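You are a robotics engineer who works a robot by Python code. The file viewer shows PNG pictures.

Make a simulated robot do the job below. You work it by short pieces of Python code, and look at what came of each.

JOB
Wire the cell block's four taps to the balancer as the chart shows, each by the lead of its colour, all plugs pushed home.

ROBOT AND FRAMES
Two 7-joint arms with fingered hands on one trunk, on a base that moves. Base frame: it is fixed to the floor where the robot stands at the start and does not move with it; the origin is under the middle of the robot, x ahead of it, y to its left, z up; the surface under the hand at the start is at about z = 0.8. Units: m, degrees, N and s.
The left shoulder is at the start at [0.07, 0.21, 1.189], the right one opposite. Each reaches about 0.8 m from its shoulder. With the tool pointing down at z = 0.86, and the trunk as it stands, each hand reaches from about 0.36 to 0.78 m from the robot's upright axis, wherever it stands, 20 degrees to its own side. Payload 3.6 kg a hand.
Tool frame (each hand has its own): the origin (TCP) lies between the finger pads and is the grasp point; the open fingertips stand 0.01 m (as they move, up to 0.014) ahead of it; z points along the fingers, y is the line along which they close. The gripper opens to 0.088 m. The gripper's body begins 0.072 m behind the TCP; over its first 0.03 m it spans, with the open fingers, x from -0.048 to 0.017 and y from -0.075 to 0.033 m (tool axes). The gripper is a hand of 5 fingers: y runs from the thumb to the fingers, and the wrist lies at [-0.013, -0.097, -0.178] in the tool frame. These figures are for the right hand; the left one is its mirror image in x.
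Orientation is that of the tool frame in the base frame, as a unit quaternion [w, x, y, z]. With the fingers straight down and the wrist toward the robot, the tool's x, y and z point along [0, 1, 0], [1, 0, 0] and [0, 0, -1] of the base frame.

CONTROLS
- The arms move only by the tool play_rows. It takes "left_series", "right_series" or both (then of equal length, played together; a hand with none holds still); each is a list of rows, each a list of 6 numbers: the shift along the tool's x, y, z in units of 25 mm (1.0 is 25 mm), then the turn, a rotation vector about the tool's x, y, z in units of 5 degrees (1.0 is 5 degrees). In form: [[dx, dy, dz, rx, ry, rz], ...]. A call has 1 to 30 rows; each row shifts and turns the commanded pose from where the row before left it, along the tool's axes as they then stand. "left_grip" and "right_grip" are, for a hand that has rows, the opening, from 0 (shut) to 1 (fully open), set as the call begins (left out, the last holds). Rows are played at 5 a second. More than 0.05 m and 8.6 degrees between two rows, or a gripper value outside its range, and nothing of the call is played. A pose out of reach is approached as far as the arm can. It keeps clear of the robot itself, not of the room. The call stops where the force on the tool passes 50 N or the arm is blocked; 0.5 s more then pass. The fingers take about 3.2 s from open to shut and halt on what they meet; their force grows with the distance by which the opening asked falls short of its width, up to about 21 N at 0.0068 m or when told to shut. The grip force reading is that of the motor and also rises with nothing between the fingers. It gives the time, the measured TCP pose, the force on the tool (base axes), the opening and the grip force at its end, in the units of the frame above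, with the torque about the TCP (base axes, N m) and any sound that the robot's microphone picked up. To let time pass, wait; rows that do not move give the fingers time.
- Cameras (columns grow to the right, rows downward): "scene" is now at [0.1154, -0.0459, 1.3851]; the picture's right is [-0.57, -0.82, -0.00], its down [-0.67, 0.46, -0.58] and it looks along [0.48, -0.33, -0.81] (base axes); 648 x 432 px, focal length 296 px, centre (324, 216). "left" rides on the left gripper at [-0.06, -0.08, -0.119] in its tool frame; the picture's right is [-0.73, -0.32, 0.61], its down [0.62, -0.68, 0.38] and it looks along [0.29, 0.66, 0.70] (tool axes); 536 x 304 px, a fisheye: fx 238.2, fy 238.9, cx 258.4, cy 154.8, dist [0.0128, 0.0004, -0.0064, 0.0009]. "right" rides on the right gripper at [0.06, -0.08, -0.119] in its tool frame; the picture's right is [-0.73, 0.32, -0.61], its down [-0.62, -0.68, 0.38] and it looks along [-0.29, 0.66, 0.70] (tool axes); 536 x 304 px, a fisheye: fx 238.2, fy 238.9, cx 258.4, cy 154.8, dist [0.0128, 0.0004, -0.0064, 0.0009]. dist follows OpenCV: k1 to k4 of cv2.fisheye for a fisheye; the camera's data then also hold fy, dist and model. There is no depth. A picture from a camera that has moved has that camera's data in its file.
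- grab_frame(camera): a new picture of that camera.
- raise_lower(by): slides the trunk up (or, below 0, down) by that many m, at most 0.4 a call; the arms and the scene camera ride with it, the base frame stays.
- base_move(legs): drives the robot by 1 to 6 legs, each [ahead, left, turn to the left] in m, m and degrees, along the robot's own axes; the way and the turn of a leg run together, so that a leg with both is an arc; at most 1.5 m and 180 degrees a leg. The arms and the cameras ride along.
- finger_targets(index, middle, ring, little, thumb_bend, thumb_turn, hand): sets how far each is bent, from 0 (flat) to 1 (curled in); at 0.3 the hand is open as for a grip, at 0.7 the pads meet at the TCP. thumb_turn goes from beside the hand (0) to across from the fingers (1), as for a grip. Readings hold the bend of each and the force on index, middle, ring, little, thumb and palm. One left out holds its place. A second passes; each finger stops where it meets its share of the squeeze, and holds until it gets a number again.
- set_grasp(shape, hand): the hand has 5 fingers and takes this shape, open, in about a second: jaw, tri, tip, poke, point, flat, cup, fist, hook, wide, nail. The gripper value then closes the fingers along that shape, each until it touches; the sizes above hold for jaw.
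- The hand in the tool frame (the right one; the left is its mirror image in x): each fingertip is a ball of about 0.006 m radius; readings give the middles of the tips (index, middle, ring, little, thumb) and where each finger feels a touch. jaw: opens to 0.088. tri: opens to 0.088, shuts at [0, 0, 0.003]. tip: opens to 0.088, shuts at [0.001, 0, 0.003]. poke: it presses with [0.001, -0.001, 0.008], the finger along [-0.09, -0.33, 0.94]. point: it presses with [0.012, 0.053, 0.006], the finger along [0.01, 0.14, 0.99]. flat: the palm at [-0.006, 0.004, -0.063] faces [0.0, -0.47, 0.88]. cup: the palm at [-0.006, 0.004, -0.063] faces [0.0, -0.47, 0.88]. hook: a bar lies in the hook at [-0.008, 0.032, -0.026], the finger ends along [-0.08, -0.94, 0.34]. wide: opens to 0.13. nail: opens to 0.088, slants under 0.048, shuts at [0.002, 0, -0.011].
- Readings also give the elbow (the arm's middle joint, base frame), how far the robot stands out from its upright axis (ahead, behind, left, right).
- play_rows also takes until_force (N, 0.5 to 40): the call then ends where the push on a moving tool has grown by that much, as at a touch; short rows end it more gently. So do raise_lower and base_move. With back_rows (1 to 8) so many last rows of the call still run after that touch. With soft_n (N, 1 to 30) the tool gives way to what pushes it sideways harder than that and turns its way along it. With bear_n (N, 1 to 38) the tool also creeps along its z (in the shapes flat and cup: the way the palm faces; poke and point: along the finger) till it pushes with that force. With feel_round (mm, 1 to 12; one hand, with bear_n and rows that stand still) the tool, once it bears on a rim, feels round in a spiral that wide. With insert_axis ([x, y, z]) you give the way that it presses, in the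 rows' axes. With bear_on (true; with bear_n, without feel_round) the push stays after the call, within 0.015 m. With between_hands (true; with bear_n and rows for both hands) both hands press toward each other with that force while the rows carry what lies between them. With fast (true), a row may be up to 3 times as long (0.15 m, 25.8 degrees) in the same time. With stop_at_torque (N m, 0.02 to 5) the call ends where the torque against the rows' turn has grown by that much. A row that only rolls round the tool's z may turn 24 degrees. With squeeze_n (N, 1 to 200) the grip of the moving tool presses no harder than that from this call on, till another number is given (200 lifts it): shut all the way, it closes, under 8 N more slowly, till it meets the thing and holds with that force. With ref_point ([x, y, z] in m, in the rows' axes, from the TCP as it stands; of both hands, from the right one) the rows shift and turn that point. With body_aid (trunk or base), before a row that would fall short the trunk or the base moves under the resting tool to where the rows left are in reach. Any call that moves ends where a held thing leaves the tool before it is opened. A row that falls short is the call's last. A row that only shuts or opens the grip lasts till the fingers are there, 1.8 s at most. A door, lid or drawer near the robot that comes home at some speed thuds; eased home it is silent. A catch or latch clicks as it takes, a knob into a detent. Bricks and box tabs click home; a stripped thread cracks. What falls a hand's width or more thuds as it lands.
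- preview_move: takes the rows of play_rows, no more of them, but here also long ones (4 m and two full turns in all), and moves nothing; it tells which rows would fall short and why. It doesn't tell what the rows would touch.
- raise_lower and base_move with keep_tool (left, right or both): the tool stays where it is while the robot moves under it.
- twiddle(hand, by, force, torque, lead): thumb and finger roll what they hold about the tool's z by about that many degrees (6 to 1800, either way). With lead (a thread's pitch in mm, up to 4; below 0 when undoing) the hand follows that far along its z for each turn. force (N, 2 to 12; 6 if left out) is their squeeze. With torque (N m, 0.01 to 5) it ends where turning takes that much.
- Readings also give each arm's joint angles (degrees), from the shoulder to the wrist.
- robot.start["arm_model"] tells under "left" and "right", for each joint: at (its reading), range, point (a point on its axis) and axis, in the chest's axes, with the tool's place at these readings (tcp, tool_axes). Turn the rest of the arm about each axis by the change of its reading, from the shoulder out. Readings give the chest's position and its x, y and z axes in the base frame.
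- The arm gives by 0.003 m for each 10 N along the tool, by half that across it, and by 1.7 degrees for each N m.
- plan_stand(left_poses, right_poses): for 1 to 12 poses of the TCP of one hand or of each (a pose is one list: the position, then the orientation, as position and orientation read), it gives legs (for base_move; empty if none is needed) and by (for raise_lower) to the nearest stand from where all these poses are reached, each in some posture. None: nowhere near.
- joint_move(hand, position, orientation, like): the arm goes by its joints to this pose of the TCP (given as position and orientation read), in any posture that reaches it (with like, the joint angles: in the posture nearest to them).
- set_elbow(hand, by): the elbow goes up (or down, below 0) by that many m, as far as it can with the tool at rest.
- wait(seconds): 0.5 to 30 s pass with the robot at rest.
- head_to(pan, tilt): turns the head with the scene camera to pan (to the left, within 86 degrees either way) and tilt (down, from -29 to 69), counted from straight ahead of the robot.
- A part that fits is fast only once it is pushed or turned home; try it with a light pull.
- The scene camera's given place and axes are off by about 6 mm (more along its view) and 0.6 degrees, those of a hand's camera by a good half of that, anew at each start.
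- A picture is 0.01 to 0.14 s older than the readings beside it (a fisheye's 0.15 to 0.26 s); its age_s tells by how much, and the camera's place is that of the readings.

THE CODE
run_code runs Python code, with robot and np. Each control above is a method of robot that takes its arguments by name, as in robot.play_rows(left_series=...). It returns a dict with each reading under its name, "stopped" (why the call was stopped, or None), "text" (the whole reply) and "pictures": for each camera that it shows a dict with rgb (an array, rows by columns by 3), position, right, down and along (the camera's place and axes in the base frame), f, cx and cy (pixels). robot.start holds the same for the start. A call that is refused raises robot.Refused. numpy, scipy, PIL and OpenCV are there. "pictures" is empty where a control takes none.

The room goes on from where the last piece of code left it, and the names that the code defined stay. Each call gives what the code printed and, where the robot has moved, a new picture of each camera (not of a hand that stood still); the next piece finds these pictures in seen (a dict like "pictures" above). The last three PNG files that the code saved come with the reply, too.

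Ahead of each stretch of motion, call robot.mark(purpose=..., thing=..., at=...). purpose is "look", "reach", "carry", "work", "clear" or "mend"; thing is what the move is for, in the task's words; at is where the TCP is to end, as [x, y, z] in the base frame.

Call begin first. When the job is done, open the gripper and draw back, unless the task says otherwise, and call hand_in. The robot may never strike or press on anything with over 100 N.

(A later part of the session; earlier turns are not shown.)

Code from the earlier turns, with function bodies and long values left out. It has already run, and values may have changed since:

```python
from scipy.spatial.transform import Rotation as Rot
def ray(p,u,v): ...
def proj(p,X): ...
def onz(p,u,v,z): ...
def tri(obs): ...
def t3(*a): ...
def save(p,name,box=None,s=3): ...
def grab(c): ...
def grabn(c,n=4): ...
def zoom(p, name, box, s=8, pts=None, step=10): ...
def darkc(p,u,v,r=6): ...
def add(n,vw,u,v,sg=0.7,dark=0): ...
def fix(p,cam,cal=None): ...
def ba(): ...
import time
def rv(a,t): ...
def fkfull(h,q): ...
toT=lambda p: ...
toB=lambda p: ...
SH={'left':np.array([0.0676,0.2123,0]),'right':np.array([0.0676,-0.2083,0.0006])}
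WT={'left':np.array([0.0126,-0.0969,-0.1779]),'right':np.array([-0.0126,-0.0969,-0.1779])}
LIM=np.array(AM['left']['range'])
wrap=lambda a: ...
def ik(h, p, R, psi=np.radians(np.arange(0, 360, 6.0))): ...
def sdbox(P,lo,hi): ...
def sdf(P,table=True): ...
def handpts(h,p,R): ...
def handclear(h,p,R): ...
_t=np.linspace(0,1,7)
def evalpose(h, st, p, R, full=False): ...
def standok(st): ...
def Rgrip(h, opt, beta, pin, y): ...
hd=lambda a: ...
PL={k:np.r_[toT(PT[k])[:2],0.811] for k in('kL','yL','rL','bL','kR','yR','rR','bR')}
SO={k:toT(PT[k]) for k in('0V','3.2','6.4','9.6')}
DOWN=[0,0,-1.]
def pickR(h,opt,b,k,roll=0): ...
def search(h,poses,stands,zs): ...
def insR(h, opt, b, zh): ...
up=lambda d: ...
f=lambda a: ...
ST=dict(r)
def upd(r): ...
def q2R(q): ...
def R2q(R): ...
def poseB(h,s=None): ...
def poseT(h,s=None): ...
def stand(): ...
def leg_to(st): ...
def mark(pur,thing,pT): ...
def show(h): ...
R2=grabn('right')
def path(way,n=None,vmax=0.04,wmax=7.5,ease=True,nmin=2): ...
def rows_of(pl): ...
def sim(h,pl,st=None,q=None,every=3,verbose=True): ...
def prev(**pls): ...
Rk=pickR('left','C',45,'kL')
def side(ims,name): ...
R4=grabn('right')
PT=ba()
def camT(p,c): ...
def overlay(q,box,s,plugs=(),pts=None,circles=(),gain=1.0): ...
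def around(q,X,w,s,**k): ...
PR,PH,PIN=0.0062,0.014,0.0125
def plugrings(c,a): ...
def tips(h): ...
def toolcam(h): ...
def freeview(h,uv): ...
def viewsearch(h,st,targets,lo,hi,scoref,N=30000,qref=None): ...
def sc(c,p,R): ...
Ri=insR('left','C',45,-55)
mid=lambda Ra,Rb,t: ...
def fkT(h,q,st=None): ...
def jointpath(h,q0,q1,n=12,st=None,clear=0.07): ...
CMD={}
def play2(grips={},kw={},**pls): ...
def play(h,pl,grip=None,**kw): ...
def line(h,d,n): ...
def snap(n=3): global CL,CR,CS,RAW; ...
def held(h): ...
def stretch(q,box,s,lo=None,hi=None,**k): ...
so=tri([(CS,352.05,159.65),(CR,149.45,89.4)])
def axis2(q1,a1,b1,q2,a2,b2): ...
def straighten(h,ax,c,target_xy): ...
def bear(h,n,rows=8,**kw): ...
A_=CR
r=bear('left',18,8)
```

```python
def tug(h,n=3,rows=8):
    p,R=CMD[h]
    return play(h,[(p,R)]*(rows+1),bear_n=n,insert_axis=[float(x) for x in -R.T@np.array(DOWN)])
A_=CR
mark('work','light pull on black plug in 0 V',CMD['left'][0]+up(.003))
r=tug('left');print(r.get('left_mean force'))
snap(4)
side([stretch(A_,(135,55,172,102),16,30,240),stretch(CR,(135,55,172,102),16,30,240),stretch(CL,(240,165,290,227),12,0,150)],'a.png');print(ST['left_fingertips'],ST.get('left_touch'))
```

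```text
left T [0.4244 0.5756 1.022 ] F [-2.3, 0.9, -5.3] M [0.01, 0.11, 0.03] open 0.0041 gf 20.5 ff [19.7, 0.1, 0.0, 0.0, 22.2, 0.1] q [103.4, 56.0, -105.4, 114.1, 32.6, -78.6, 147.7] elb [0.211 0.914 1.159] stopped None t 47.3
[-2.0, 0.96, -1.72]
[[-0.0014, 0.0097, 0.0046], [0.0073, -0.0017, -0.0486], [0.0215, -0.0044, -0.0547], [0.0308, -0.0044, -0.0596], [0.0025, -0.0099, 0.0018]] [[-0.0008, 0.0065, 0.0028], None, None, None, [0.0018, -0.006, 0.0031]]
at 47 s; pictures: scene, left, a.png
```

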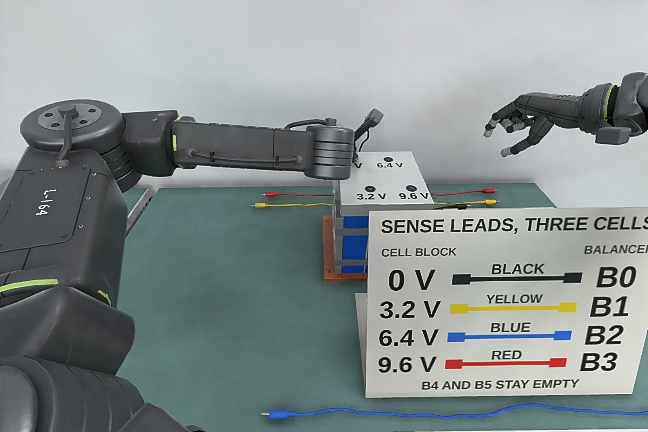

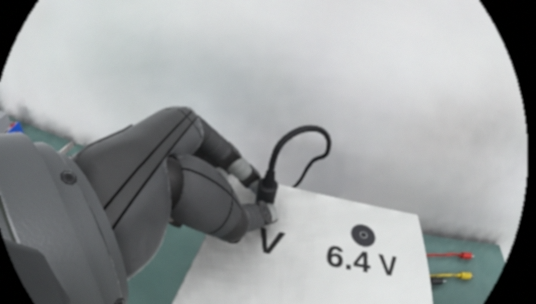

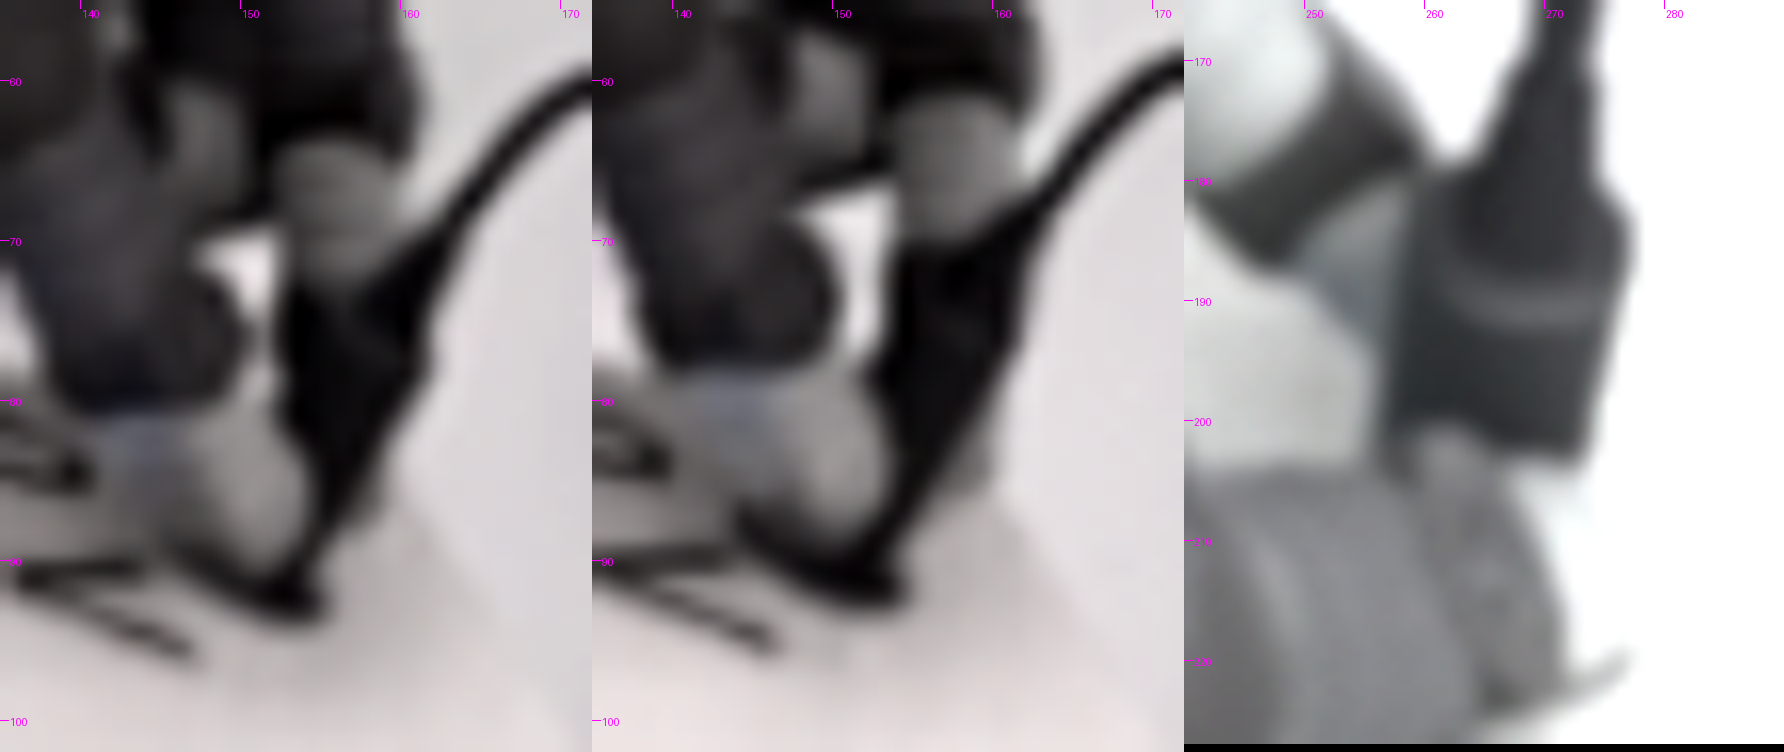

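```python
st=stand();Rb=rv([0,0,1],np.radians(st[2]));ob=np.array([st[0],st[1],st[3]])
def chest2T(p,R): return ob+Rb@np.array(p),Rb@R
# left hand, hand axis pointing to the right and back
for dz in(-0.2,-0.3,-0.4,-0.5):
    best=None
    for R in Rot.random(1500,random_state=2).as_matrix():
        if R[0,2]>-0.8: continue
        sols=[ik('left',np.array([x,0.05,dz]),R) for x in(0.25,0.1,0.0)]
        if any(s is None for s in sols):continue
        m=min(np.minimum(s[0]-LIM[:,0],LIM[:,1]-s[0])[(s[0][:,5]<0)].min(1).max() if (s[0][:,5]<0).any() else -1 for s in sols)
        q=sols[0][0];m-=0.05*np.linalg.norm(q-np.array(ST['left_joint angles']),axis=1).min()
        if best is None or m>best[0]:best=(m,R)
    if best is None: print(dz,'none');continue
    R=best[1]
    pl=[CMD['left'],chest2T([.35,.2,dz],mid(Rb.T@CMD['left'][1],R,.7))]+[chest2T([x,.05,dz],R) for x in np.arange(.25,-.06,-.02)]
    t=robot.preview_move(left_series=rows_of(pl))['text'];print(dz,R[:,2].round(2),t.split('\n')[0][:330])
```

```text
-0.2 [-0.84 -0.53  0.13] left hand would fall short: row 1, 17 (row 1: joint 7 at its end (1 is at the shoulder); short by 0.137 m and 46.0 degrees; no clear posture reaches the last pose from here; it does with the base -0.071 m ahead and 0.071 to the left; it does with the tool turned by [-5.0, -13.0, -27.0] degrees about the base axes; with body_aid 
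-0.3 [-0.81 -0.59 -0.03] left hand would fall short: row 17 (row 17: the arm would meet the robot's body; short by 0.012 m and 0.0 degrees; no clear posture reaches the last pose from here; it does with the base -0.071 m ahead and 0.071 to the left; with body_aid the robot looks for a place from which the rows are in reach)
-0.4 [-0.88 -0.39 -0.29] left hand would fall short: row 17 (row 17: the arm would meet the robot's body; short by 0.009 m and 0.0 degrees; no clear posture reaches the last pose from here; it does with the base -0.071 m ahead and 0.071 to the left; with body_aid the robot looks for a place from which the rows are in reach)
-0.5 [-0.84 -0.41 -0.34] left hand would fall short: row 17 (row 17: the arm would meet the robot's body; short by 0.009 m and 0.0 degrees; no clear posture reaches the last pose from here; it does with the base -0.071 m ahead and 0.071 to the left; with body_aid the robot looks for a place from which the rows are in reach)
at 47 s; pictures: scene
```

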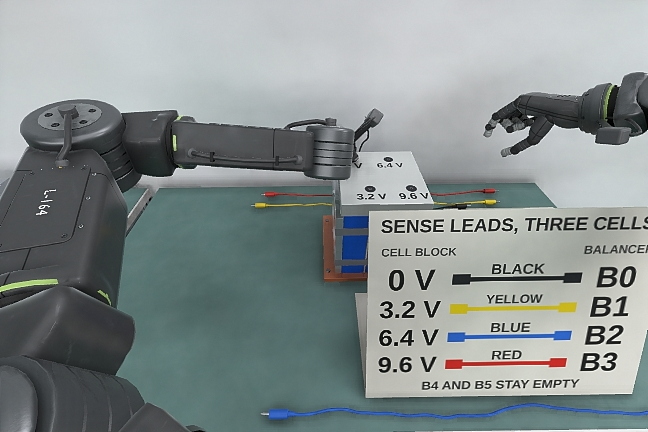

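```python
def probe(R,pts):
    pl=[CMD['left'],chest2T([.35,.25,-.3],mid(Rb.T@CMD['left'][1],R,.7))]+[chest2T(p,R) for p in pts]
    t=robot.preview_move(left_series=rows_of(pl))['text'];print(np.round(pts[0],2),np.round(np.array(pts[1])-pts[0],3),t.split('\n')[0][:200])
print(R)
probe(R,[[.06,.05,z] for z in np.arange(-.3,0,.02)])
probe(R,[[.06,.12,z] for z in np.arange(-.3,0,.02)])
for y in(-.05,0,.1,.15,.2): probe(R,[[x,y,-.42] for x in np.arange(.1,-.15,-.02)])
probe(R,[[.1,.1,z] for z in np.arange(-.4,-.72,-.03)])
```

```text
[[ 0.1219  0.5217 -0.8443]
 [ 0.4678 -0.7805 -0.4147]
 [-0.8754 -0.3444 -0.3392]]
[ 0.06  0.05 -0.3 ] [0.   0.   0.02] left hand would fall short: row 2, 3, 4, 5, 6, 7, 8, 9, 10, 11, 12, 13, 14, 15, 16 (row 2: joint 4 at its end (1 is at the shoulder); short by 0.034 m and 3.0 degrees; the last pose is in reach with t
[ 0.06  0.12 -0.3 ] [0.   0.   0.02] left hand would fall short: row 3, 4, 5, 6, 7, 8, 9, 10, 11, 12, 13, 14, 15, 16 (row 3: joint 4 at its end (1 is at the shoulder); short by 0.018 m and 0.0 degrees; the last pose is in reach with the 
[ 0.1  -0.05 -0.42] [-0.02  0.    0.  ] left hand would fall short: row 10, 11, 12, 13, 14 (row 10: the arm would meet the robot's body; short by 0.02 m and 0.0 degrees; no clear posture reaches the last pose from here; it does with the bas
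[ 0.1   0.   -0.42] [-0.02  0.    0.  ] left hand would fall short: row 10, 11, 12, 13, 14 (row 10: the arm would meet the robot's body; short by 0.018 m and 0.0 degrees; no clear posture reaches the last pose from here; it does with the ba
[ 0.1   0.1  -0.42] [-0.02  0.    0.  ] left hand would fall short: row 10, 11, 12, 13, 14 (row 10: the arm would meet the robot's body; short by 0.019 m and 0.0 degrees; no clear posture reaches the last pose from here; it does with the ba
[ 0.1   0.15 -0.42] [-0.02  0.    0.  ] every row is in reach
[ 0.1   0.2  -0.42] [-0.02  0.    0.  ] every row is in reach
[ 0.1  0.1 -0.4] [ 0.    0.   -0.03] left hand would fall short: row 12 (row 12: the arm is stretched; short by 0.032 m and 0.0 degrees; the last pose is in reach with the trunk moved by -0.1 m; with body_aid the robot looks for a place
at 47 s; pictures: scene
```

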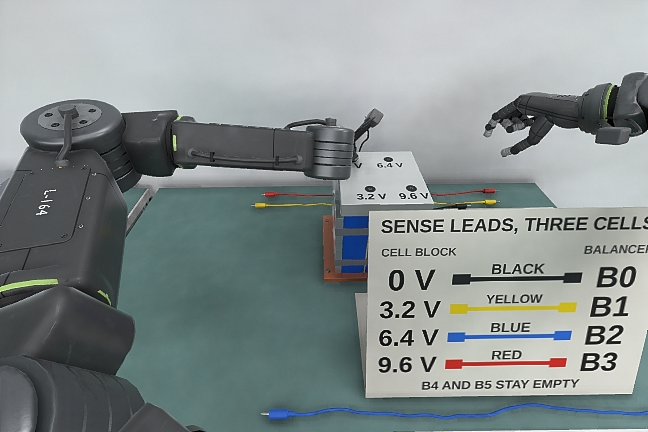

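```python
def selfd(Pc): return np.minimum(np.minimum(sdbox(Pc,[-.15,-.143,-.16],[.125,.143,.06]),sdbox(Pc,[-.25,-.12,-1],[-.05,.12,.3])),np.linalg.norm(Pc-[.06,0,.2],axis=-1)-.1)
def evalpose(h,st,p,R,full=False):
    Rb=rv([0,0,1],np.radians(st[2]));o=np.array([st[0],st[1],st[3]])
    s=ik(h,Rb.T@(p-o),Rb.T@R)
    if s is not None:
        ok=(s[0][:,5]<0)&(s[0][:,1]<100);s=(s[0][ok],s[1][ok],s[2]) if ok.any() else None
    if s is None: return (-1,None,None) if not full else None
    Q,E,W=s
    U=SH[h]+(E-SH[h])[:,None]*_t[None,2:,None];F=E[:,None]+(W-E)[:,None]*_t[None,1:-1,None]
    Pc=np.concatenate([U,F],1);r=np.r_[[.05]*4,.06,.055,.05,.048,.045,.042]
    cl=(sdf(Pc@Rb.T+o)-r).min(1)
    sc=(selfd(Pc)-r)[:,1:].min(1)
    jm=np.minimum(Q-LIM[:,0],LIM[:,1]-Q);jm[:,3]=np.minimum(jm[:,3],(Q[:,3]-2)*0.6);jm=jm.min(1)
    score=np.minimum(np.minimum(cl,sc+0.02),jm*0.003)
    if full: return Q,E@Rb.T+o,cl,sc,jm,score
    i=score.argmax();return score[i],Q[i],cl[i]
def standok(st):
    Rb=rv([0,0,1],np.radians(st[2]));o=np.array([st[0],st[1],0])
    d1=-(np.array([[x,y,0] for x in(-.25,-.05) for y in(-.12,.12)])@Rb.T+o)[:,0].max()-.03
    legs=(np.array([[x,0.04,0] for x in np.linspace(.05,.58,8)]+[[.05,1.1,0],[.05,1.2,0]])-o)@Rb
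    d2=(sdbox(legs,[-.19,-.19,-1],[.19,.19,1])-.07-.03).min()
    d3=0.23-(np.array([[x,y,0] for x in(-.19,.19) for y in(-.19,.19)])@Rb.T+o)[:,0].max()-.07
    return min(d1,d2,d3)
PL.update(kR=np.array([.5015,.263,.809]),yR=np.array([.518,.177,.809]),rR=np.array([.566,.159,.809]),yL=np.array([.5196,.8084,.809]),rL=np.array([.5697,.789,.809]))
t0=time.time()
standsN=[(x,y,t) for x in np.arange(-.2,-.04,.03) for y in np.arange(.35,.72,.05) for t in range(-20,41,10) if standok((x,y,t))>.025];print(len(standsN))
tasks={'kR':('right',[(PL['kR'],pickR('right','C',42,'kR',ro)) for ro in(8,)]),'yR':('right',[(PL['yR'],pickR('right','C',42,'yR',12))]),'rR':('right',[(PL['rR'],pickR('right','C',42,'rR',0))]),
 'yL':('left',[(PL['yL'],Rk)]),'rL':('left',[(PL['rL'],Rk)])}
for k in('B0','B3'):tasks[k]=('right',[(SO[k]+up(.017),insR('right','C',42,zh)) for zh in(110,130,150)])
for k in('3.2','9.6'):tasks[k]=('left',[(SO[k]+up(.017),insR('left','C',45,zh)) for zh in(-60,-80,-100,-120)])
out=[]
for st in standsN:
    for z in(1.15,1.2,1.25,1.3,1.35):
        d={k:round(float(max(evalpose(h,(*st,z),p,R)[0] for p,R in ps)),3) for k,(h,ps) in tasks.items()}
        out.append((min(d.values()),np.round([*st,z],2).tolist(),d))
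for x in sorted(out,key=lambda x:-x[0])[:15]:print(x)
print(time.time()-t0)
```

```text
207
(0.039, [-0.08, 0.5, 0.0, 1.25], {'kR': 0.042, 'yR': 0.059, 'rR': 0.051, 'yL': 0.053, 'rL': 0.041, 'B0': 0.039, 'B3': 0.078, '3.2': 0.064, '9.6': 0.069})
(0.038, [-0.08, 0.45, 0.0, 1.25], {'kR': 0.039, 'yR': 0.055, 'rR': 0.053, 'yL': 0.058, 'rL': 0.038, 'B0': 0.055, 'B3': 0.091, '3.2': 0.066, '9.6': 0.064})
(0.035, [-0.11, 0.45, 0.0, 1.2], {'kR': 0.039, 'yR': 0.047, 'rR': 0.035, 'yL': 0.059, 'rL': 0.037, 'B0': 0.046, 'B3': 0.092, '3.2': 0.078, '9.6': 0.076})
(0.035, [-0.08, 0.5, 0.0, 1.2], {'kR': 0.035, 'yR': 0.05, 'rR': 0.045, 'yL': 0.045, 'rL': 0.044, 'B0': 0.036, 'B3': 0.081, '3.2': 0.055, '9.6': 0.06})
(0.033, [-0.08, 0.4, 0.0, 1.25], {'kR': 0.036, 'yR': 0.047, 'rR': 0.049, 'yL': 0.058, 'rL': 0.033, 'B0': 0.072, 'B3': 0.1, '3.2': 0.074, '9.6': 0.064})
(0.032, [-0.11, 0.4, 0.0, 1.2], {'kR': 0.034, 'yR': 0.046, 'rR': 0.032, 'yL': 0.059, 'rL': 0.032, 'B0': 0.065, 'B3': 0.101, '3.2': 0.086, '9.6': 0.076})
(0.029, [-0.11, 0.5, 0.0, 1.2], {'kR': 0.046, 'yR': 0.043, 'rR': 0.03, 'yL': 0.048, 'rL': 0.041, 'B0': 0.029, 'B3': 0.079, '3.2': 0.075, '9.6': 0.08})
(0.029, [-0.08, 0.45, 0.0, 1.15], {'kR': 0.029, 'yR': 0.04, 'rR': 0.029, 'yL': 0.039, 'rL': 0.044, 'B0': 0.058, 'B3': 0.095, '3.2': 0.054, '9.6': 0.051})
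(0.028, [-0.08, 0.45, 0.0, 1.2], {'kR': 0.028, 'yR': 0.046, 'rR': 0.048, 'yL': 0.047, 'rL': 0.043, 'B0': 0.055, 'B3': 0.093, '3.2': 0.058, '9.6': 0.055})
(0.027, [-0.11, 0.5, 10.0, 1.15], {'kR': 0.027, 'yR': 0.039, 'rR': 0.03, 'yL': 0.051, 'rL': 0.036, 'B0': 0.032, 'B3': 0.075, '3.2': 0.099, '9.6': 0.105})
(0.026, [-0.08, 0.4, 0.0, 1.2], {'kR': 0.026, 'yR': 0.041, 'rR': 0.047, 'yL': 0.06, 'rL': 0.038, 'B0': 0.073, 'B3': 0.101, '3.2': 0.066, '9.6': 0.056})
(0.026, [-0.08, 0.5, 0.0, 1.15], {'kR': 0.026, 'yR': 0.043, 'rR': 0.028, 'yL': 0.03, 'rL': 0.045, 'B0': 0.034, 'B3': 0.082, '3.2': 0.051, '9.6': 0.056})
(0.025, [-0.08, 0.55, 0.0, 1.25], {'kR': 0.048, 'yR': 0.057, 'rR': 0.046, 'yL': 0.046, 'rL': 0.043, 'B0': 0.025, 'B3': 0.061, '3.2': 0.066, '9.6': 0.078})
(0.024, [-0.11, 0.45, 10.0, 1.15], {'kR': 0.024, 'yR': 0.041, 'rR': 0.03, 'yL': 0.059, 'rL': 0.033, 'B0': 0.052, 'B3': 0.091, '3.2': 0.101, '9.6': 0.1})
(0.023, [-0.11, 0.4, 10.0, 1.15], {'kR': 0.023, 'yR': 0.033, 'rR': 0.029, 'yL': 0.057, 'rL': 0.028, 'B0': 0.073, 'B3': 0.086, '3.2': 0.108, '9.6': 0.099})
7.137239694595337
at 47 s; pictures: none, as the robot has not moved
```

```python
stN=(-0.085,0.47,0.,1.26)
def los(c,t): return sdf(c+(t-c)*np.linspace(.05,.85,25)[:,None]).min()
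tgs=np.array([SO[k]+up(d) for k in('B0','B1','B2','B3') for d in(0,.04)]);cen=tgs[:4].mean(0)
Rins=insR('right','C',42,130);RkR=pickR('right','C',42,'kR',8)
def armpts(h,st,p,R,q=None):
    Q,E,cl,sc_,jm,s=evalpose(h,st,p,R,True);j=s.argmax() if q is None else np.linalg.norm(Q-q,axis=1).argmin()
    W=p+R@WT[h];Ph,rh=handpts(h,p,R)
    return np.vstack([Ph,p,E[j]+(W-E[j])*_t[:-1,None]]),np.r_[rh,.025,[.055]*6]
for nm,(p,R) in dict(kR=(PL['kR'],RkR),B0=(SO['B0']+up(.017),Rins)).items():
    Q,E,cl,sc_,jm,s=evalpose('right',stN,p,R,True);print(nm,handclear('right',p,R))
    for i in range(0,len(Q),2): print('  ',Q[i].round(0),E[i].round(2),cl[i].round(3),jm[i].round(0))
RP=[armpts('right',stN,p,R) for p,R in((PL['kR'],RkR),(PL['kR']+up(.12),RkR),(SO['B0']+up(.017),Rins),(SO['B0']+up(.08),Rins))]
RPp=np.vstack([a for a,b in RP]);RPr=np.concatenate([b for a,b in RP])
def sc(c,p,R):
    d=cen-c;n=np.linalg.norm(d)
    if min(los(c,t) for t in tgs[::2])<0.006:return -9
    Ph,rh=handpts('left',p,R);Ph=np.vstack([Ph,p]);rh=np.r_[rh,.025]
    dd=(np.linalg.norm(Ph[:,None]-RPp[None],axis=2)-rh[:,None]-RPr[None]).min()
    if dd<.03:return -9
    return 0.15*np.hypot(d[0],d[1])/n-0.3*n
o=viewsearch('left',stN,tgs,[.2,.42,1.03],[.3,.6,1.2],sc,150000,qref=np.array(ST['left_joint angles']))
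for x in o[:10]:print(round(x[0],3),x[1].round(3),x[2].round(3),x[3][:,2].round(2),x[3][:,1].round(2),x[4].round(0),round(x[5],3),round(x[6],3),round(np.degrees(Rot.from_matrix(x[3]@CMD['left'][1].T).magnitude())))
VO2=o
```

```text
kR 0.014881933977099943
   [ 27.  -6. -13.  61. -44. -67.   7.] [0.13 0.3  0.99] -0.041 14.0
   [ 26. -12.  -2.  61. -53. -62.   3.] [0.13 0.33 0.99] -0.042 11.0
   [ 26. -18.   8.  61. -61. -57.  -1.] [0.12 0.36 1.  ] -0.047 5.0
   [  80.    5. -144.   61.   56.  -60.   72.] [0.29 0.24 1.2 ] 0.048 3.0
   [  76.   10. -133.   61.   48.  -65.   68.] [0.28 0.22 1.18] 0.052 14.0
   [  71.   13. -122.   61.   39.  -70.   63.] [0.27 0.2  1.16] 0.055 11.0
   [  66.   16. -110.   61.   31.  -73.   57.] [0.26 0.18 1.13] 0.029 8.0
   [ 60.  17. -98.  61.  22. -76.  52.] [0.24 0.18 1.11] -0.0 5.0
   [ 54.  18. -86.  61.  13. -78.  46.] [0.23 0.18 1.08] -0.03 3.0
   [ 48.  17. -73.  61.   4. -79.  39.] [0.21 0.18 1.06] -0.055 2.0
   [ 42.  14. -61.  61.  -5. -79.  33.] [0.19 0.19 1.04] -0.059 2.0
   [ 37.  11. -50.  61. -14. -78.  27.] [0.18 0.21 1.02] -0.064 3.0
   [ 33.   7. -39.  61. -23. -76.  21.] [0.16 0.23 1.  ] -0.058 5.0
   [ 30.   2. -28.  61. -32. -73.  15.] [0.15 0.26 0.99] -0.051 8.0
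   [ 27.  -4. -18.  61. -40. -69.  10.] [0.14 0.28 0.99] -0.045 12.0
B0 0.0026728223445643493
   [  89.   47. -141.   92. -163.  -34.  -75.] [0.2  0.03 1.25] 0.057 1.0
   [ 59.  58. -95.  92. 145. -38. -37.] [0.13 0.   1.17] 0.035 19.0
   [ 44.  57. -74.  92. 130. -44. -27.] [0.11 0.   1.13] 0.026 34.0
   [ 30.  53. -54.  92. 117. -51. -21.] [0.09 0.01 1.09] 0.018 30.0
   [ 21.  47. -39.  92. 107. -59. -17.] [0.07 0.03 1.06] 0.009 22.0
   [ 15.  40. -26.  92.  97. -68. -15.] [0.05 0.06 1.03] -0.003 13.0
   [ 11.  32. -15.  92.  89. -77. -14.] [0.04 0.1  1.  ] -0.016 4.0
0.041 [0.254 0.545 1.138] [0.387 0.503 1.069] [ 0.36 -0.21 -0.91] [ 0.58 -0.72  0.39] [ 115.   39. -133.  130.    5.  -34.   96.] 0.043 0.033 88
0.039 [0.239 0.518 1.14 ] [0.373 0.49  1.066] [ 0.38  0.01 -0.92] [ 0.55 -0.81  0.22] [ 120.   28. -132.  131.   23.  -42.   83.] 0.04 0.039 99
0.039 [0.201 0.541 1.129] [0.273 0.411 1.084] [ 0.29 -0.47 -0.83] [-0.23 -0.88  0.42] [ 108.   35. -123.  132.  -15.   -8.   82.] 0.037 0.042 130
0.039 [0.23  0.526 1.133] [0.26  0.374 1.12 ] [ 0.32 -0.66 -0.68] [-0.63 -0.68  0.37] [ 119.   25. -130.  127. -104.  -19.  156.] 0.048 0.052 152
0.039 [0.212 0.52  1.134] [0.335 0.467 1.056] [ 0.5   0.16 -0.85] [ 0.16 -0.98 -0.09] [ 124.   18. -131.  131.   38.  -38.   52.] 0.039 0.041 131
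0.038 [0.229 0.506 1.138] [0.268 0.359 1.11 ] [ 0.53 -0.54 -0.65] [-0.68 -0.73  0.05] [ 124.   16. -129.  129.  -48.  -13.   94.] 0.045 0.047 165
0.036 [0.253 0.514 1.14 ] [0.264 0.361 1.121] [ 0.57 -0.68 -0.47] [-0.81 -0.55 -0.18] [ 121.   21. -126.  130.  -45.   -7.   67.] 0.041 0.042 176
0.036 [0.223 0.513 1.148] [0.336 0.435 1.075] [ 0.3  -0.22 -0.93] [ 0.28 -0.91  0.31] [ 120.   27. -132.  129.    9.  -24.   90.] 0.045 0.043 108
0.034 [0.211 0.515 1.143] [0.331 0.448 1.071] [ 0.54  0.08 -0.84] [ 0.07 -1.   -0.05] [ 130.   14. -134.  131.   30.  -33.   60.] 0.038 0.058 134
0.034 [0.241 0.527 1.148] [0.369 0.454 1.101] [ 0.73  0.08 -0.68] [ 0.01 -0.99 -0.11] [ 127.   19. -130.  130.   29.  -39.   43.] 0.041 0.07 143
at 47 s; pictures: none, as the robot has not moved
```

```python
kn=tri([(CS,328,149),(CR,136.5,46.3)]);print(kn,Ri.T@(kn[0]-(SO['0V']+up(.047))))
st0=stand()
def carry(pR,sa,sb):
    Ra=rv([0,0,1],np.radians(sa[2]));Rb_=rv([0,0,1],np.radians(sb[2]))
    return np.array([sb[0],sb[1],sb[3]])+Rb_@Ra.T@(pR[0]-[sa[0],sa[1],sa[3]]),Rb_@Ra.T@pR[1]
# right: where it should be after the step
for zz,xx in((1.29,.47),(1.29,.5),(1.27,.5)):
  for t in(0.5,.75,1):
    Rt_=mid(carry(CMD['right'],st0,stN)[1],RkR,t)
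    tgt=carry((np.array([xx,.28,zz]),Rt_),stN,st0)
    o=evalpose('right',st0,*tgt,True)
    print(zz,xx,t,tgt[0].round(3),round(handclear('right',*tgt),3),sdf(tgt[0]).round(3),None if o is None else [x.round(0).tolist() for x in o[0][::6]])
```

```text
(array([0.3977, 0.6257, 1.0456]), [0.0014, 0.0014]) [ 0.0443  0.0074 -0.035 ]
1.29 0.47 0.5 [0.141 0.215 1.149] 0.108 0.102 [[155.0, 34.0, -146.0, 98.0, 124.0, -41.0, -0.0], [126.0, 49.0, -101.0, 98.0, 94.0, -67.0, 11.0]]
1.29 0.47 0.75 [0.141 0.215 1.149] 0.11 0.102 [[155.0, 22.0, -145.0, 97.0, 109.0, -54.0, 25.0]]
1.29 0.47 1 [0.141 0.215 1.149] 0.1 0.102 [[150.0, 8.0, -146.0, 89.0, 106.0, -71.0, 36.0]]
1.29 0.5 0.5 [0.166 0.199 1.149] 0.102 0.09 [[150.0, 32.0, -144.0, 90.0, 126.0, -42.0, -4.0], [123.0, 46.0, -100.0, 90.0, 95.0, -66.0, 7.0]]
1.29 0.5 0.75 [0.166 0.199 1.149] 0.104 0.09 [[150.0, 20.0, -145.0, 89.0, 110.0, -54.0, 21.0], [128.0, 34.0, -108.0, 89.0, 83.0, -80.0, 24.0]]
1.29 0.5 1 [0.166 0.199 1.149] 0.098 0.09 [[143.0, 9.0, -142.0, 80.0, 102.0, -75.0, 33.0]]
1.27 0.5 0.5 [0.166 0.199 1.129] 0.083 0.071 [[149.0, 33.0, -144.0, 93.0, 123.0, -39.0, -1.0], [121.0, 47.0, -100.0, 93.0, 92.0, -65.0, 9.0]]
1.27 0.5 0.75 [0.166 0.199 1.129] 0.084 0.071 [[149.0, 20.0, -145.0, 91.0, 107.0, -53.0, 24.0], [126.0, 35.0, -108.0, 91.0, 81.0, -79.0, 26.0]]
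1.27 0.5 1 [0.166 0.199 1.129] 0.078 0.071 [[142.0, 9.0, -143.0, 83.0, 100.0, -73.0, 36.0]]
at 47 s; pictures: none, as the robot has not moved
```

```python
Rt_=mid(carry(CMD['right'],st0,stN)[1],RkR,.6)
tgt=carry((np.array([.49,.27,1.30]),Rt_),stN,st0)
pr,Rr=CMD['right'];p,R=CMD['left']
plR=path([(pr,Rr),(np.array([.28,.28,1.145]),mid(Rr,tgt[1],.4)),tgt],n=11)
plL=[(p,R)]*5+path([(p,R),(p-R[:,2]*.07,R)],n=6)
sim('right',plR);ok=prev(left=plL,right=plR)
if ok:
    mark('clear','black plug in 0 V',plL[-1][0])
    play2({'left':0.3},left=plL,right=plR)
    snap(4)
    side([stretch(CS,(340,130,365,172),18,20,230),stretch(CR,(135,55,172,102),16,30,240),around(CL,so[0]+up(.015),38,10,gain=1.3)],'a.png')
    upd(robot.raise_lower(by=0.14,keep_tool='right'));show('left');show('right');print(stand())
```

```text
0 [0.355 0.335 1.08 ] [ 82.   7. -41.  43.  91. -68. -41.] elb [-0.04  0.26  1.08] arm 0.061 self 0.078 hand 0.072 jm 13 dq 1
3 [0.321 0.309 1.119] [ 84.  15. -45.  58.  84. -71. -24.] elb [-0.06  0.23  1.1 ] arm 0.117 self 0.090 hand 0.100 jm 10 dq 8
6 [0.247 0.257 1.151] [ 95.  30. -60.  77.  81. -76.  -2.] elb [-0.13  0.18  1.15] arm 0.204 self 0.112 hand 0.113 jm 5 dq 6
9 [0.174 0.209 1.159] [111.  42. -81.  89.  82. -80.  11.] elb [-0.2   0.16  1.21] arm 0.257 self 0.126 hand 0.112 jm 1 dq 8
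11 [0.153 0.196 1.159] [118.  44. -90.  92.  84. -80.  14.] elb [-0.22  0.16  1.23] arm 0.269 self 0.128 hand 0.115 jm 1 dq 1
every row is in reach
left T [0.3915 0.6142 1.0704] F [-0.6, 0.8, -0.6] M [0.04, -0.01, 0.01] open 0.0265 gf 0.0 ff [0.0, 0.0, 0.0, 0.0, 0.0, 0.0] q [118.8, 62.9, -112.7, 124.1, 40.2, -81.1, 145.9] elb [0.184 0.958 1.188] stopped None t 51.4
right T [0.1536 0.1943 1.1611] F [0.7, 0.8, 0.4] M [0.04, 0.0, -0.02] open 0.0309 gf 0.0 ff [0.0, 0.1, 0.1, 0.1, 0.0, 0.0] q [125.6, 43.4, -100.4, 91.8, 88.6, -74.4, 14.2] elb [-0.213  0.178  1.257] stopped None t 51.4
left T [0.3916 0.6144 1.2107] F [0.0, 0.5, -0.1] M [-0.02, 0.0, -0.02] open 0.0265 gf 0.0 ff [0.0, 0.0, 0.1, 0.0, 0.0, 0.0] q [119.1, 63.0, -113.0, 124.1, 40.3, -80.9, 145.9] elb [0.184 0.96  1.326] stopped None t 54.2
right T [0.1533 0.1944 1.161 ] F [-0.4, 0.5, -0.3] M [-0.02, -0.01, 0.0] open 0.0309 gf 0.1 ff [0.0, 0.0, 0.0, 0.0, 0.1, 0.0] q [114.6, 48.7, -107.8, 104.9, 73.0, -62.3, 27.0] elb [-0.223  0.162  1.343] stopped None t 54.2
(np.float64(-0.2402602431320471), np.float64(0.6614165522347695), np.float64(-30.644504258767086), np.float64(1.2591))
at 54 s; pictures: scene, right, left, a.png
```

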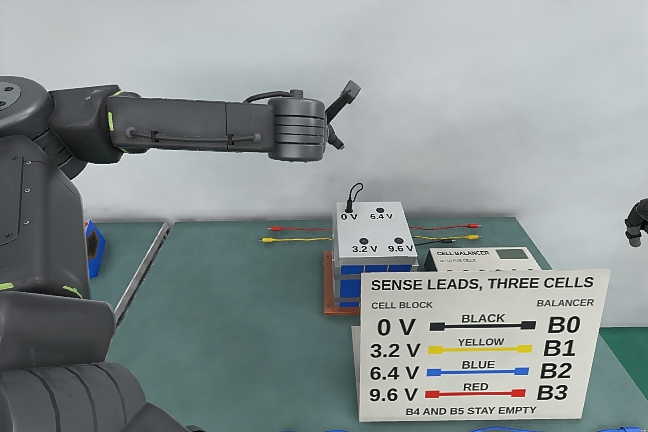

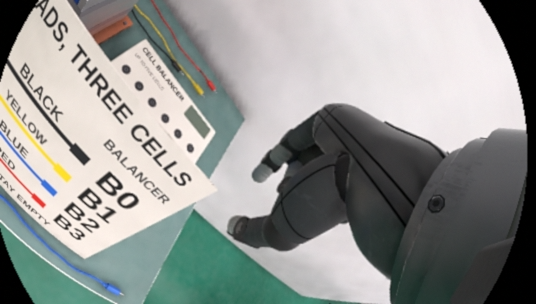

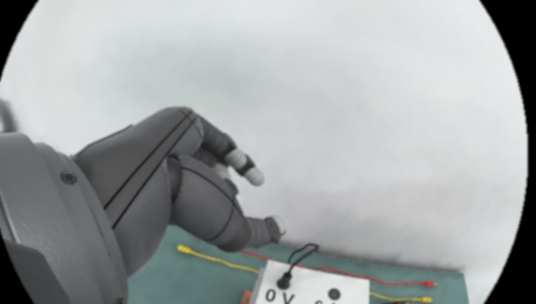

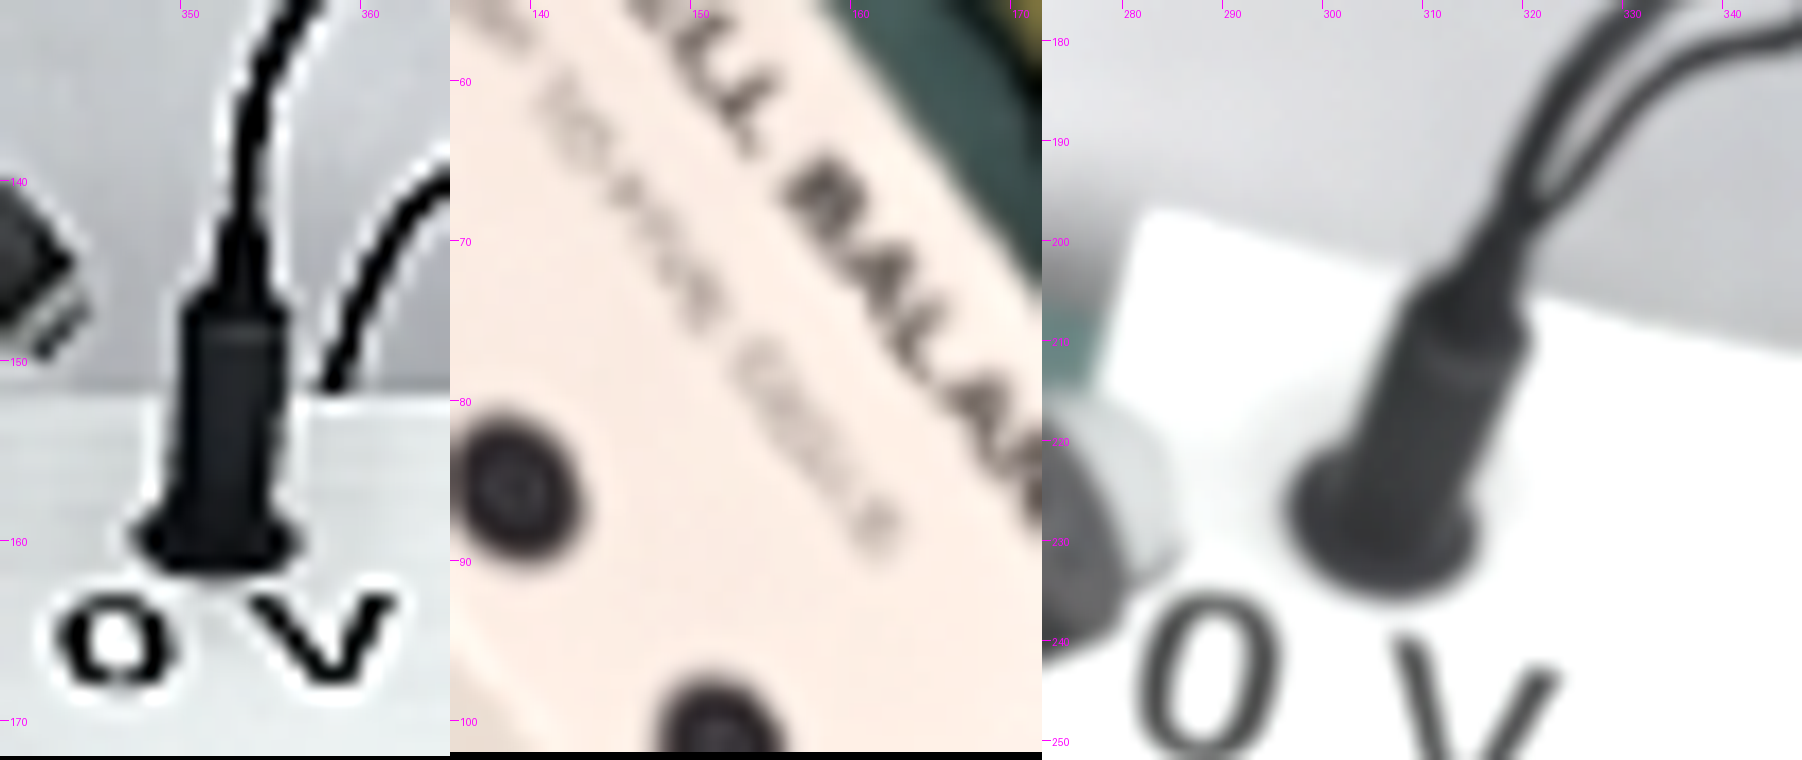

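```python
st0=stand();lg=leg_to(stN);print(lg)
def ride(st0,lg,t):
    th=np.radians(lg[2]);a=th*t
    M=np.array([[np.sin(a),-(1-np.cos(a))],[1-np.cos(a),np.sin(a)]])/th if abs(th)>1e-6 else np.eye(2)*t
    d=rv([0,0,1],np.radians(st0[2]))[:2,:2]@M@np.array(lg[:2]);return (st0[0]+d[0],st0[1]+d[1],st0[2]+lg[2]*t,st0[3])
for t in np.linspace(0,1,6):
    s=ride(st0,lg,t);print(np.round(s,3),round(standok(s),3),[(carry(poseT(h),st0,s)[0].round(3),round(handclear(h,*carry(poseT(h),st0,s)),3)) for h in('left','right')])
pts=np.array([[x,y,z] for x in(.19,) for y in np.linspace(.2,.74,7) for z in(0,.3)])
side([overlay(camT(R4,'right'),(0,60,260,304),4,pts=pts,gain=1.3),overlay(camT(R2,'right'),(0,100,200,304),4,pts=pts,gain=1.3)],'a.png')
```

```text
[0.20273063864270988, -0.14531129038591012, 30.644504258767086]
[ -0.24    0.661 -30.645   1.259] 0.14 [(array([0.392, 0.614, 1.211]), np.float64(0.197)), (array([0.153, 0.194, 1.161]), np.float64(0.117))]
[ -0.218   0.617 -24.516   1.259] 0.126 [(array([0.415, 0.638, 1.211]), np.float64(0.203)), (array([0.223, 0.195, 1.161]), np.float64(0.122))]
[ -0.191   0.575 -18.387   1.259] 0.11 [(array([0.437, 0.663, 1.211]), np.float64(0.188)), (array([0.293, 0.202, 1.161]), np.float64(0.138))]
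[ -0.159   0.536 -12.258   1.259] 0.093 [(array([0.455, 0.691, 1.211]), np.float64(0.173)), (array([0.362, 0.217, 1.161]), np.float64(0.173))]
[-0.124  0.501 -6.129  1.259] 0.075 [(array([0.47 , 0.721, 1.211]), np.float64(0.16)), (array([0.428, 0.24 , 1.161]), np.float64(0.158))]
[-0.085  0.47   0.     1.259] 0.055 [(array([0.483, 0.752, 1.211]), np.float64(0.151)), (array([0.492, 0.269, 1.161]), np.float64(0.094))]
at 54 s; pictures: a.png
```

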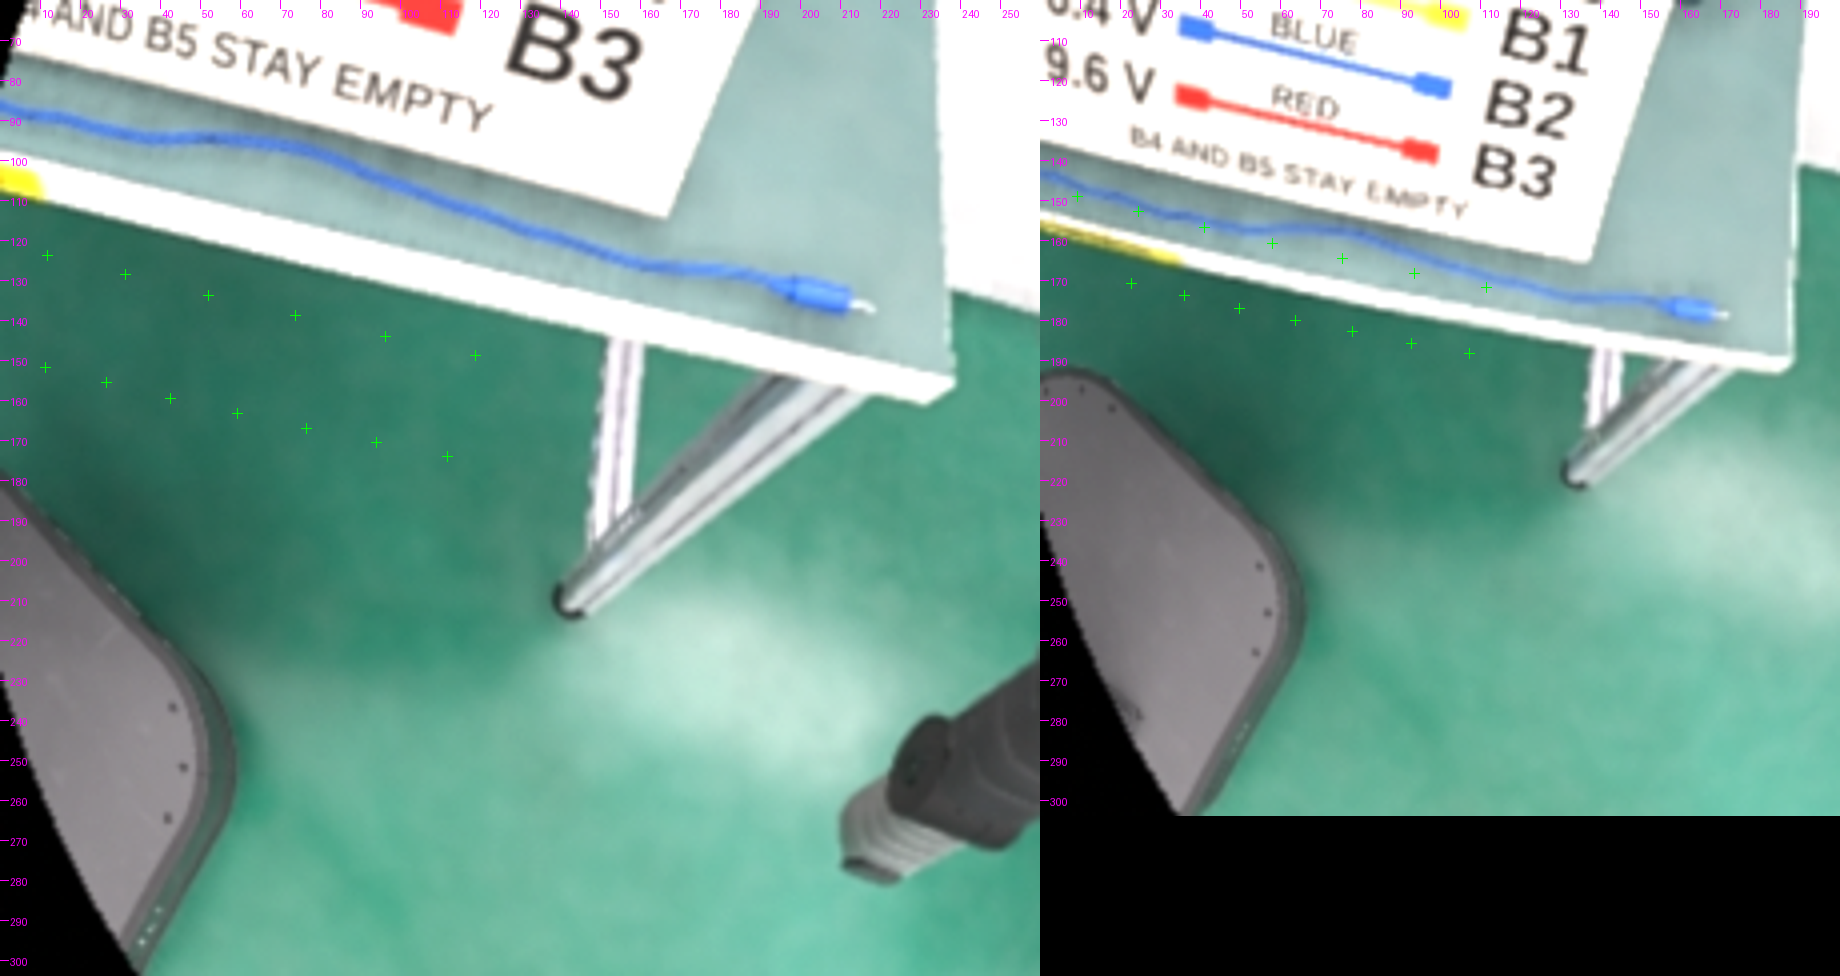

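```python
mark('reach','black lead, right plug',PL['kR'])
r=upd(robot.base_move(legs=[lg]));print(r['stopped'],stand(),[l for l in r['text'].split('\n') if not l.startswith(('left','right'))])
upd(robot.head_to(pan=-8,tilt=52))
for h in('left','right'):CMD[h]=poseT(h);show(h)
snap(4)
allT=np.array([toT(v) for v in PT.values()])
overlay(CS,(130,80,520,340),4,pts=allT).save('a.png')
overlay(CR,(0,0,300,304),4,pts=allT).save('b.png')
```

```text
None (np.float64(-0.08587927861509488), np.float64(0.4707823270945405), np.float64(-0.23548462220390512), np.float64(1.2583)) ['time_s: 56.2', 'trunk travel left (down, up): [-0.794, 0.146]', 'robot x, y, heading: [0.1426, -0.3078, -9.7]', 'stands out: [0.613, 0.267, 0.543, 0.494]', 'chest position: [0.1457, -0.3081, 1.2583]', 'chest axes: [[0.9856, -0.1691, -0.001], [0.1691, 0.9856, -0.0011], [0.0012, 0.0009, 1.0]]', 'head pan, tilt: [29.9, 42.0]']
left T [0.4863 0.7486 1.2113] F [0.4, 0.3, 0.2] M [0.01, 0.0, -0.04] open 0.0265 gf 0.0 ff [0.0, 0.0, 0.0, 0.1, 0.0, 0.0] q [119.3, 62.9, -113.0, 124.1, 40.4, -81.0, 145.9] elb [0.136 0.94  1.327] stopped None t 57.7
right T [0.4922 0.2671 1.1598] F [-0.4, -0.4, -0.2] M [0.01, 0.0, 0.04] open 0.0309 gf 0.1 ff [0.1, 0.0, 0.0, 0.0, 0.0, 0.1] q [114.7, 48.7, -107.8, 104.9, 73.0, -62.3, 26.9] elb [0.189 0.044 1.342] stopped None t 57.7
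at 58 s; pictures: scene, right, left, a.png, b.png
```

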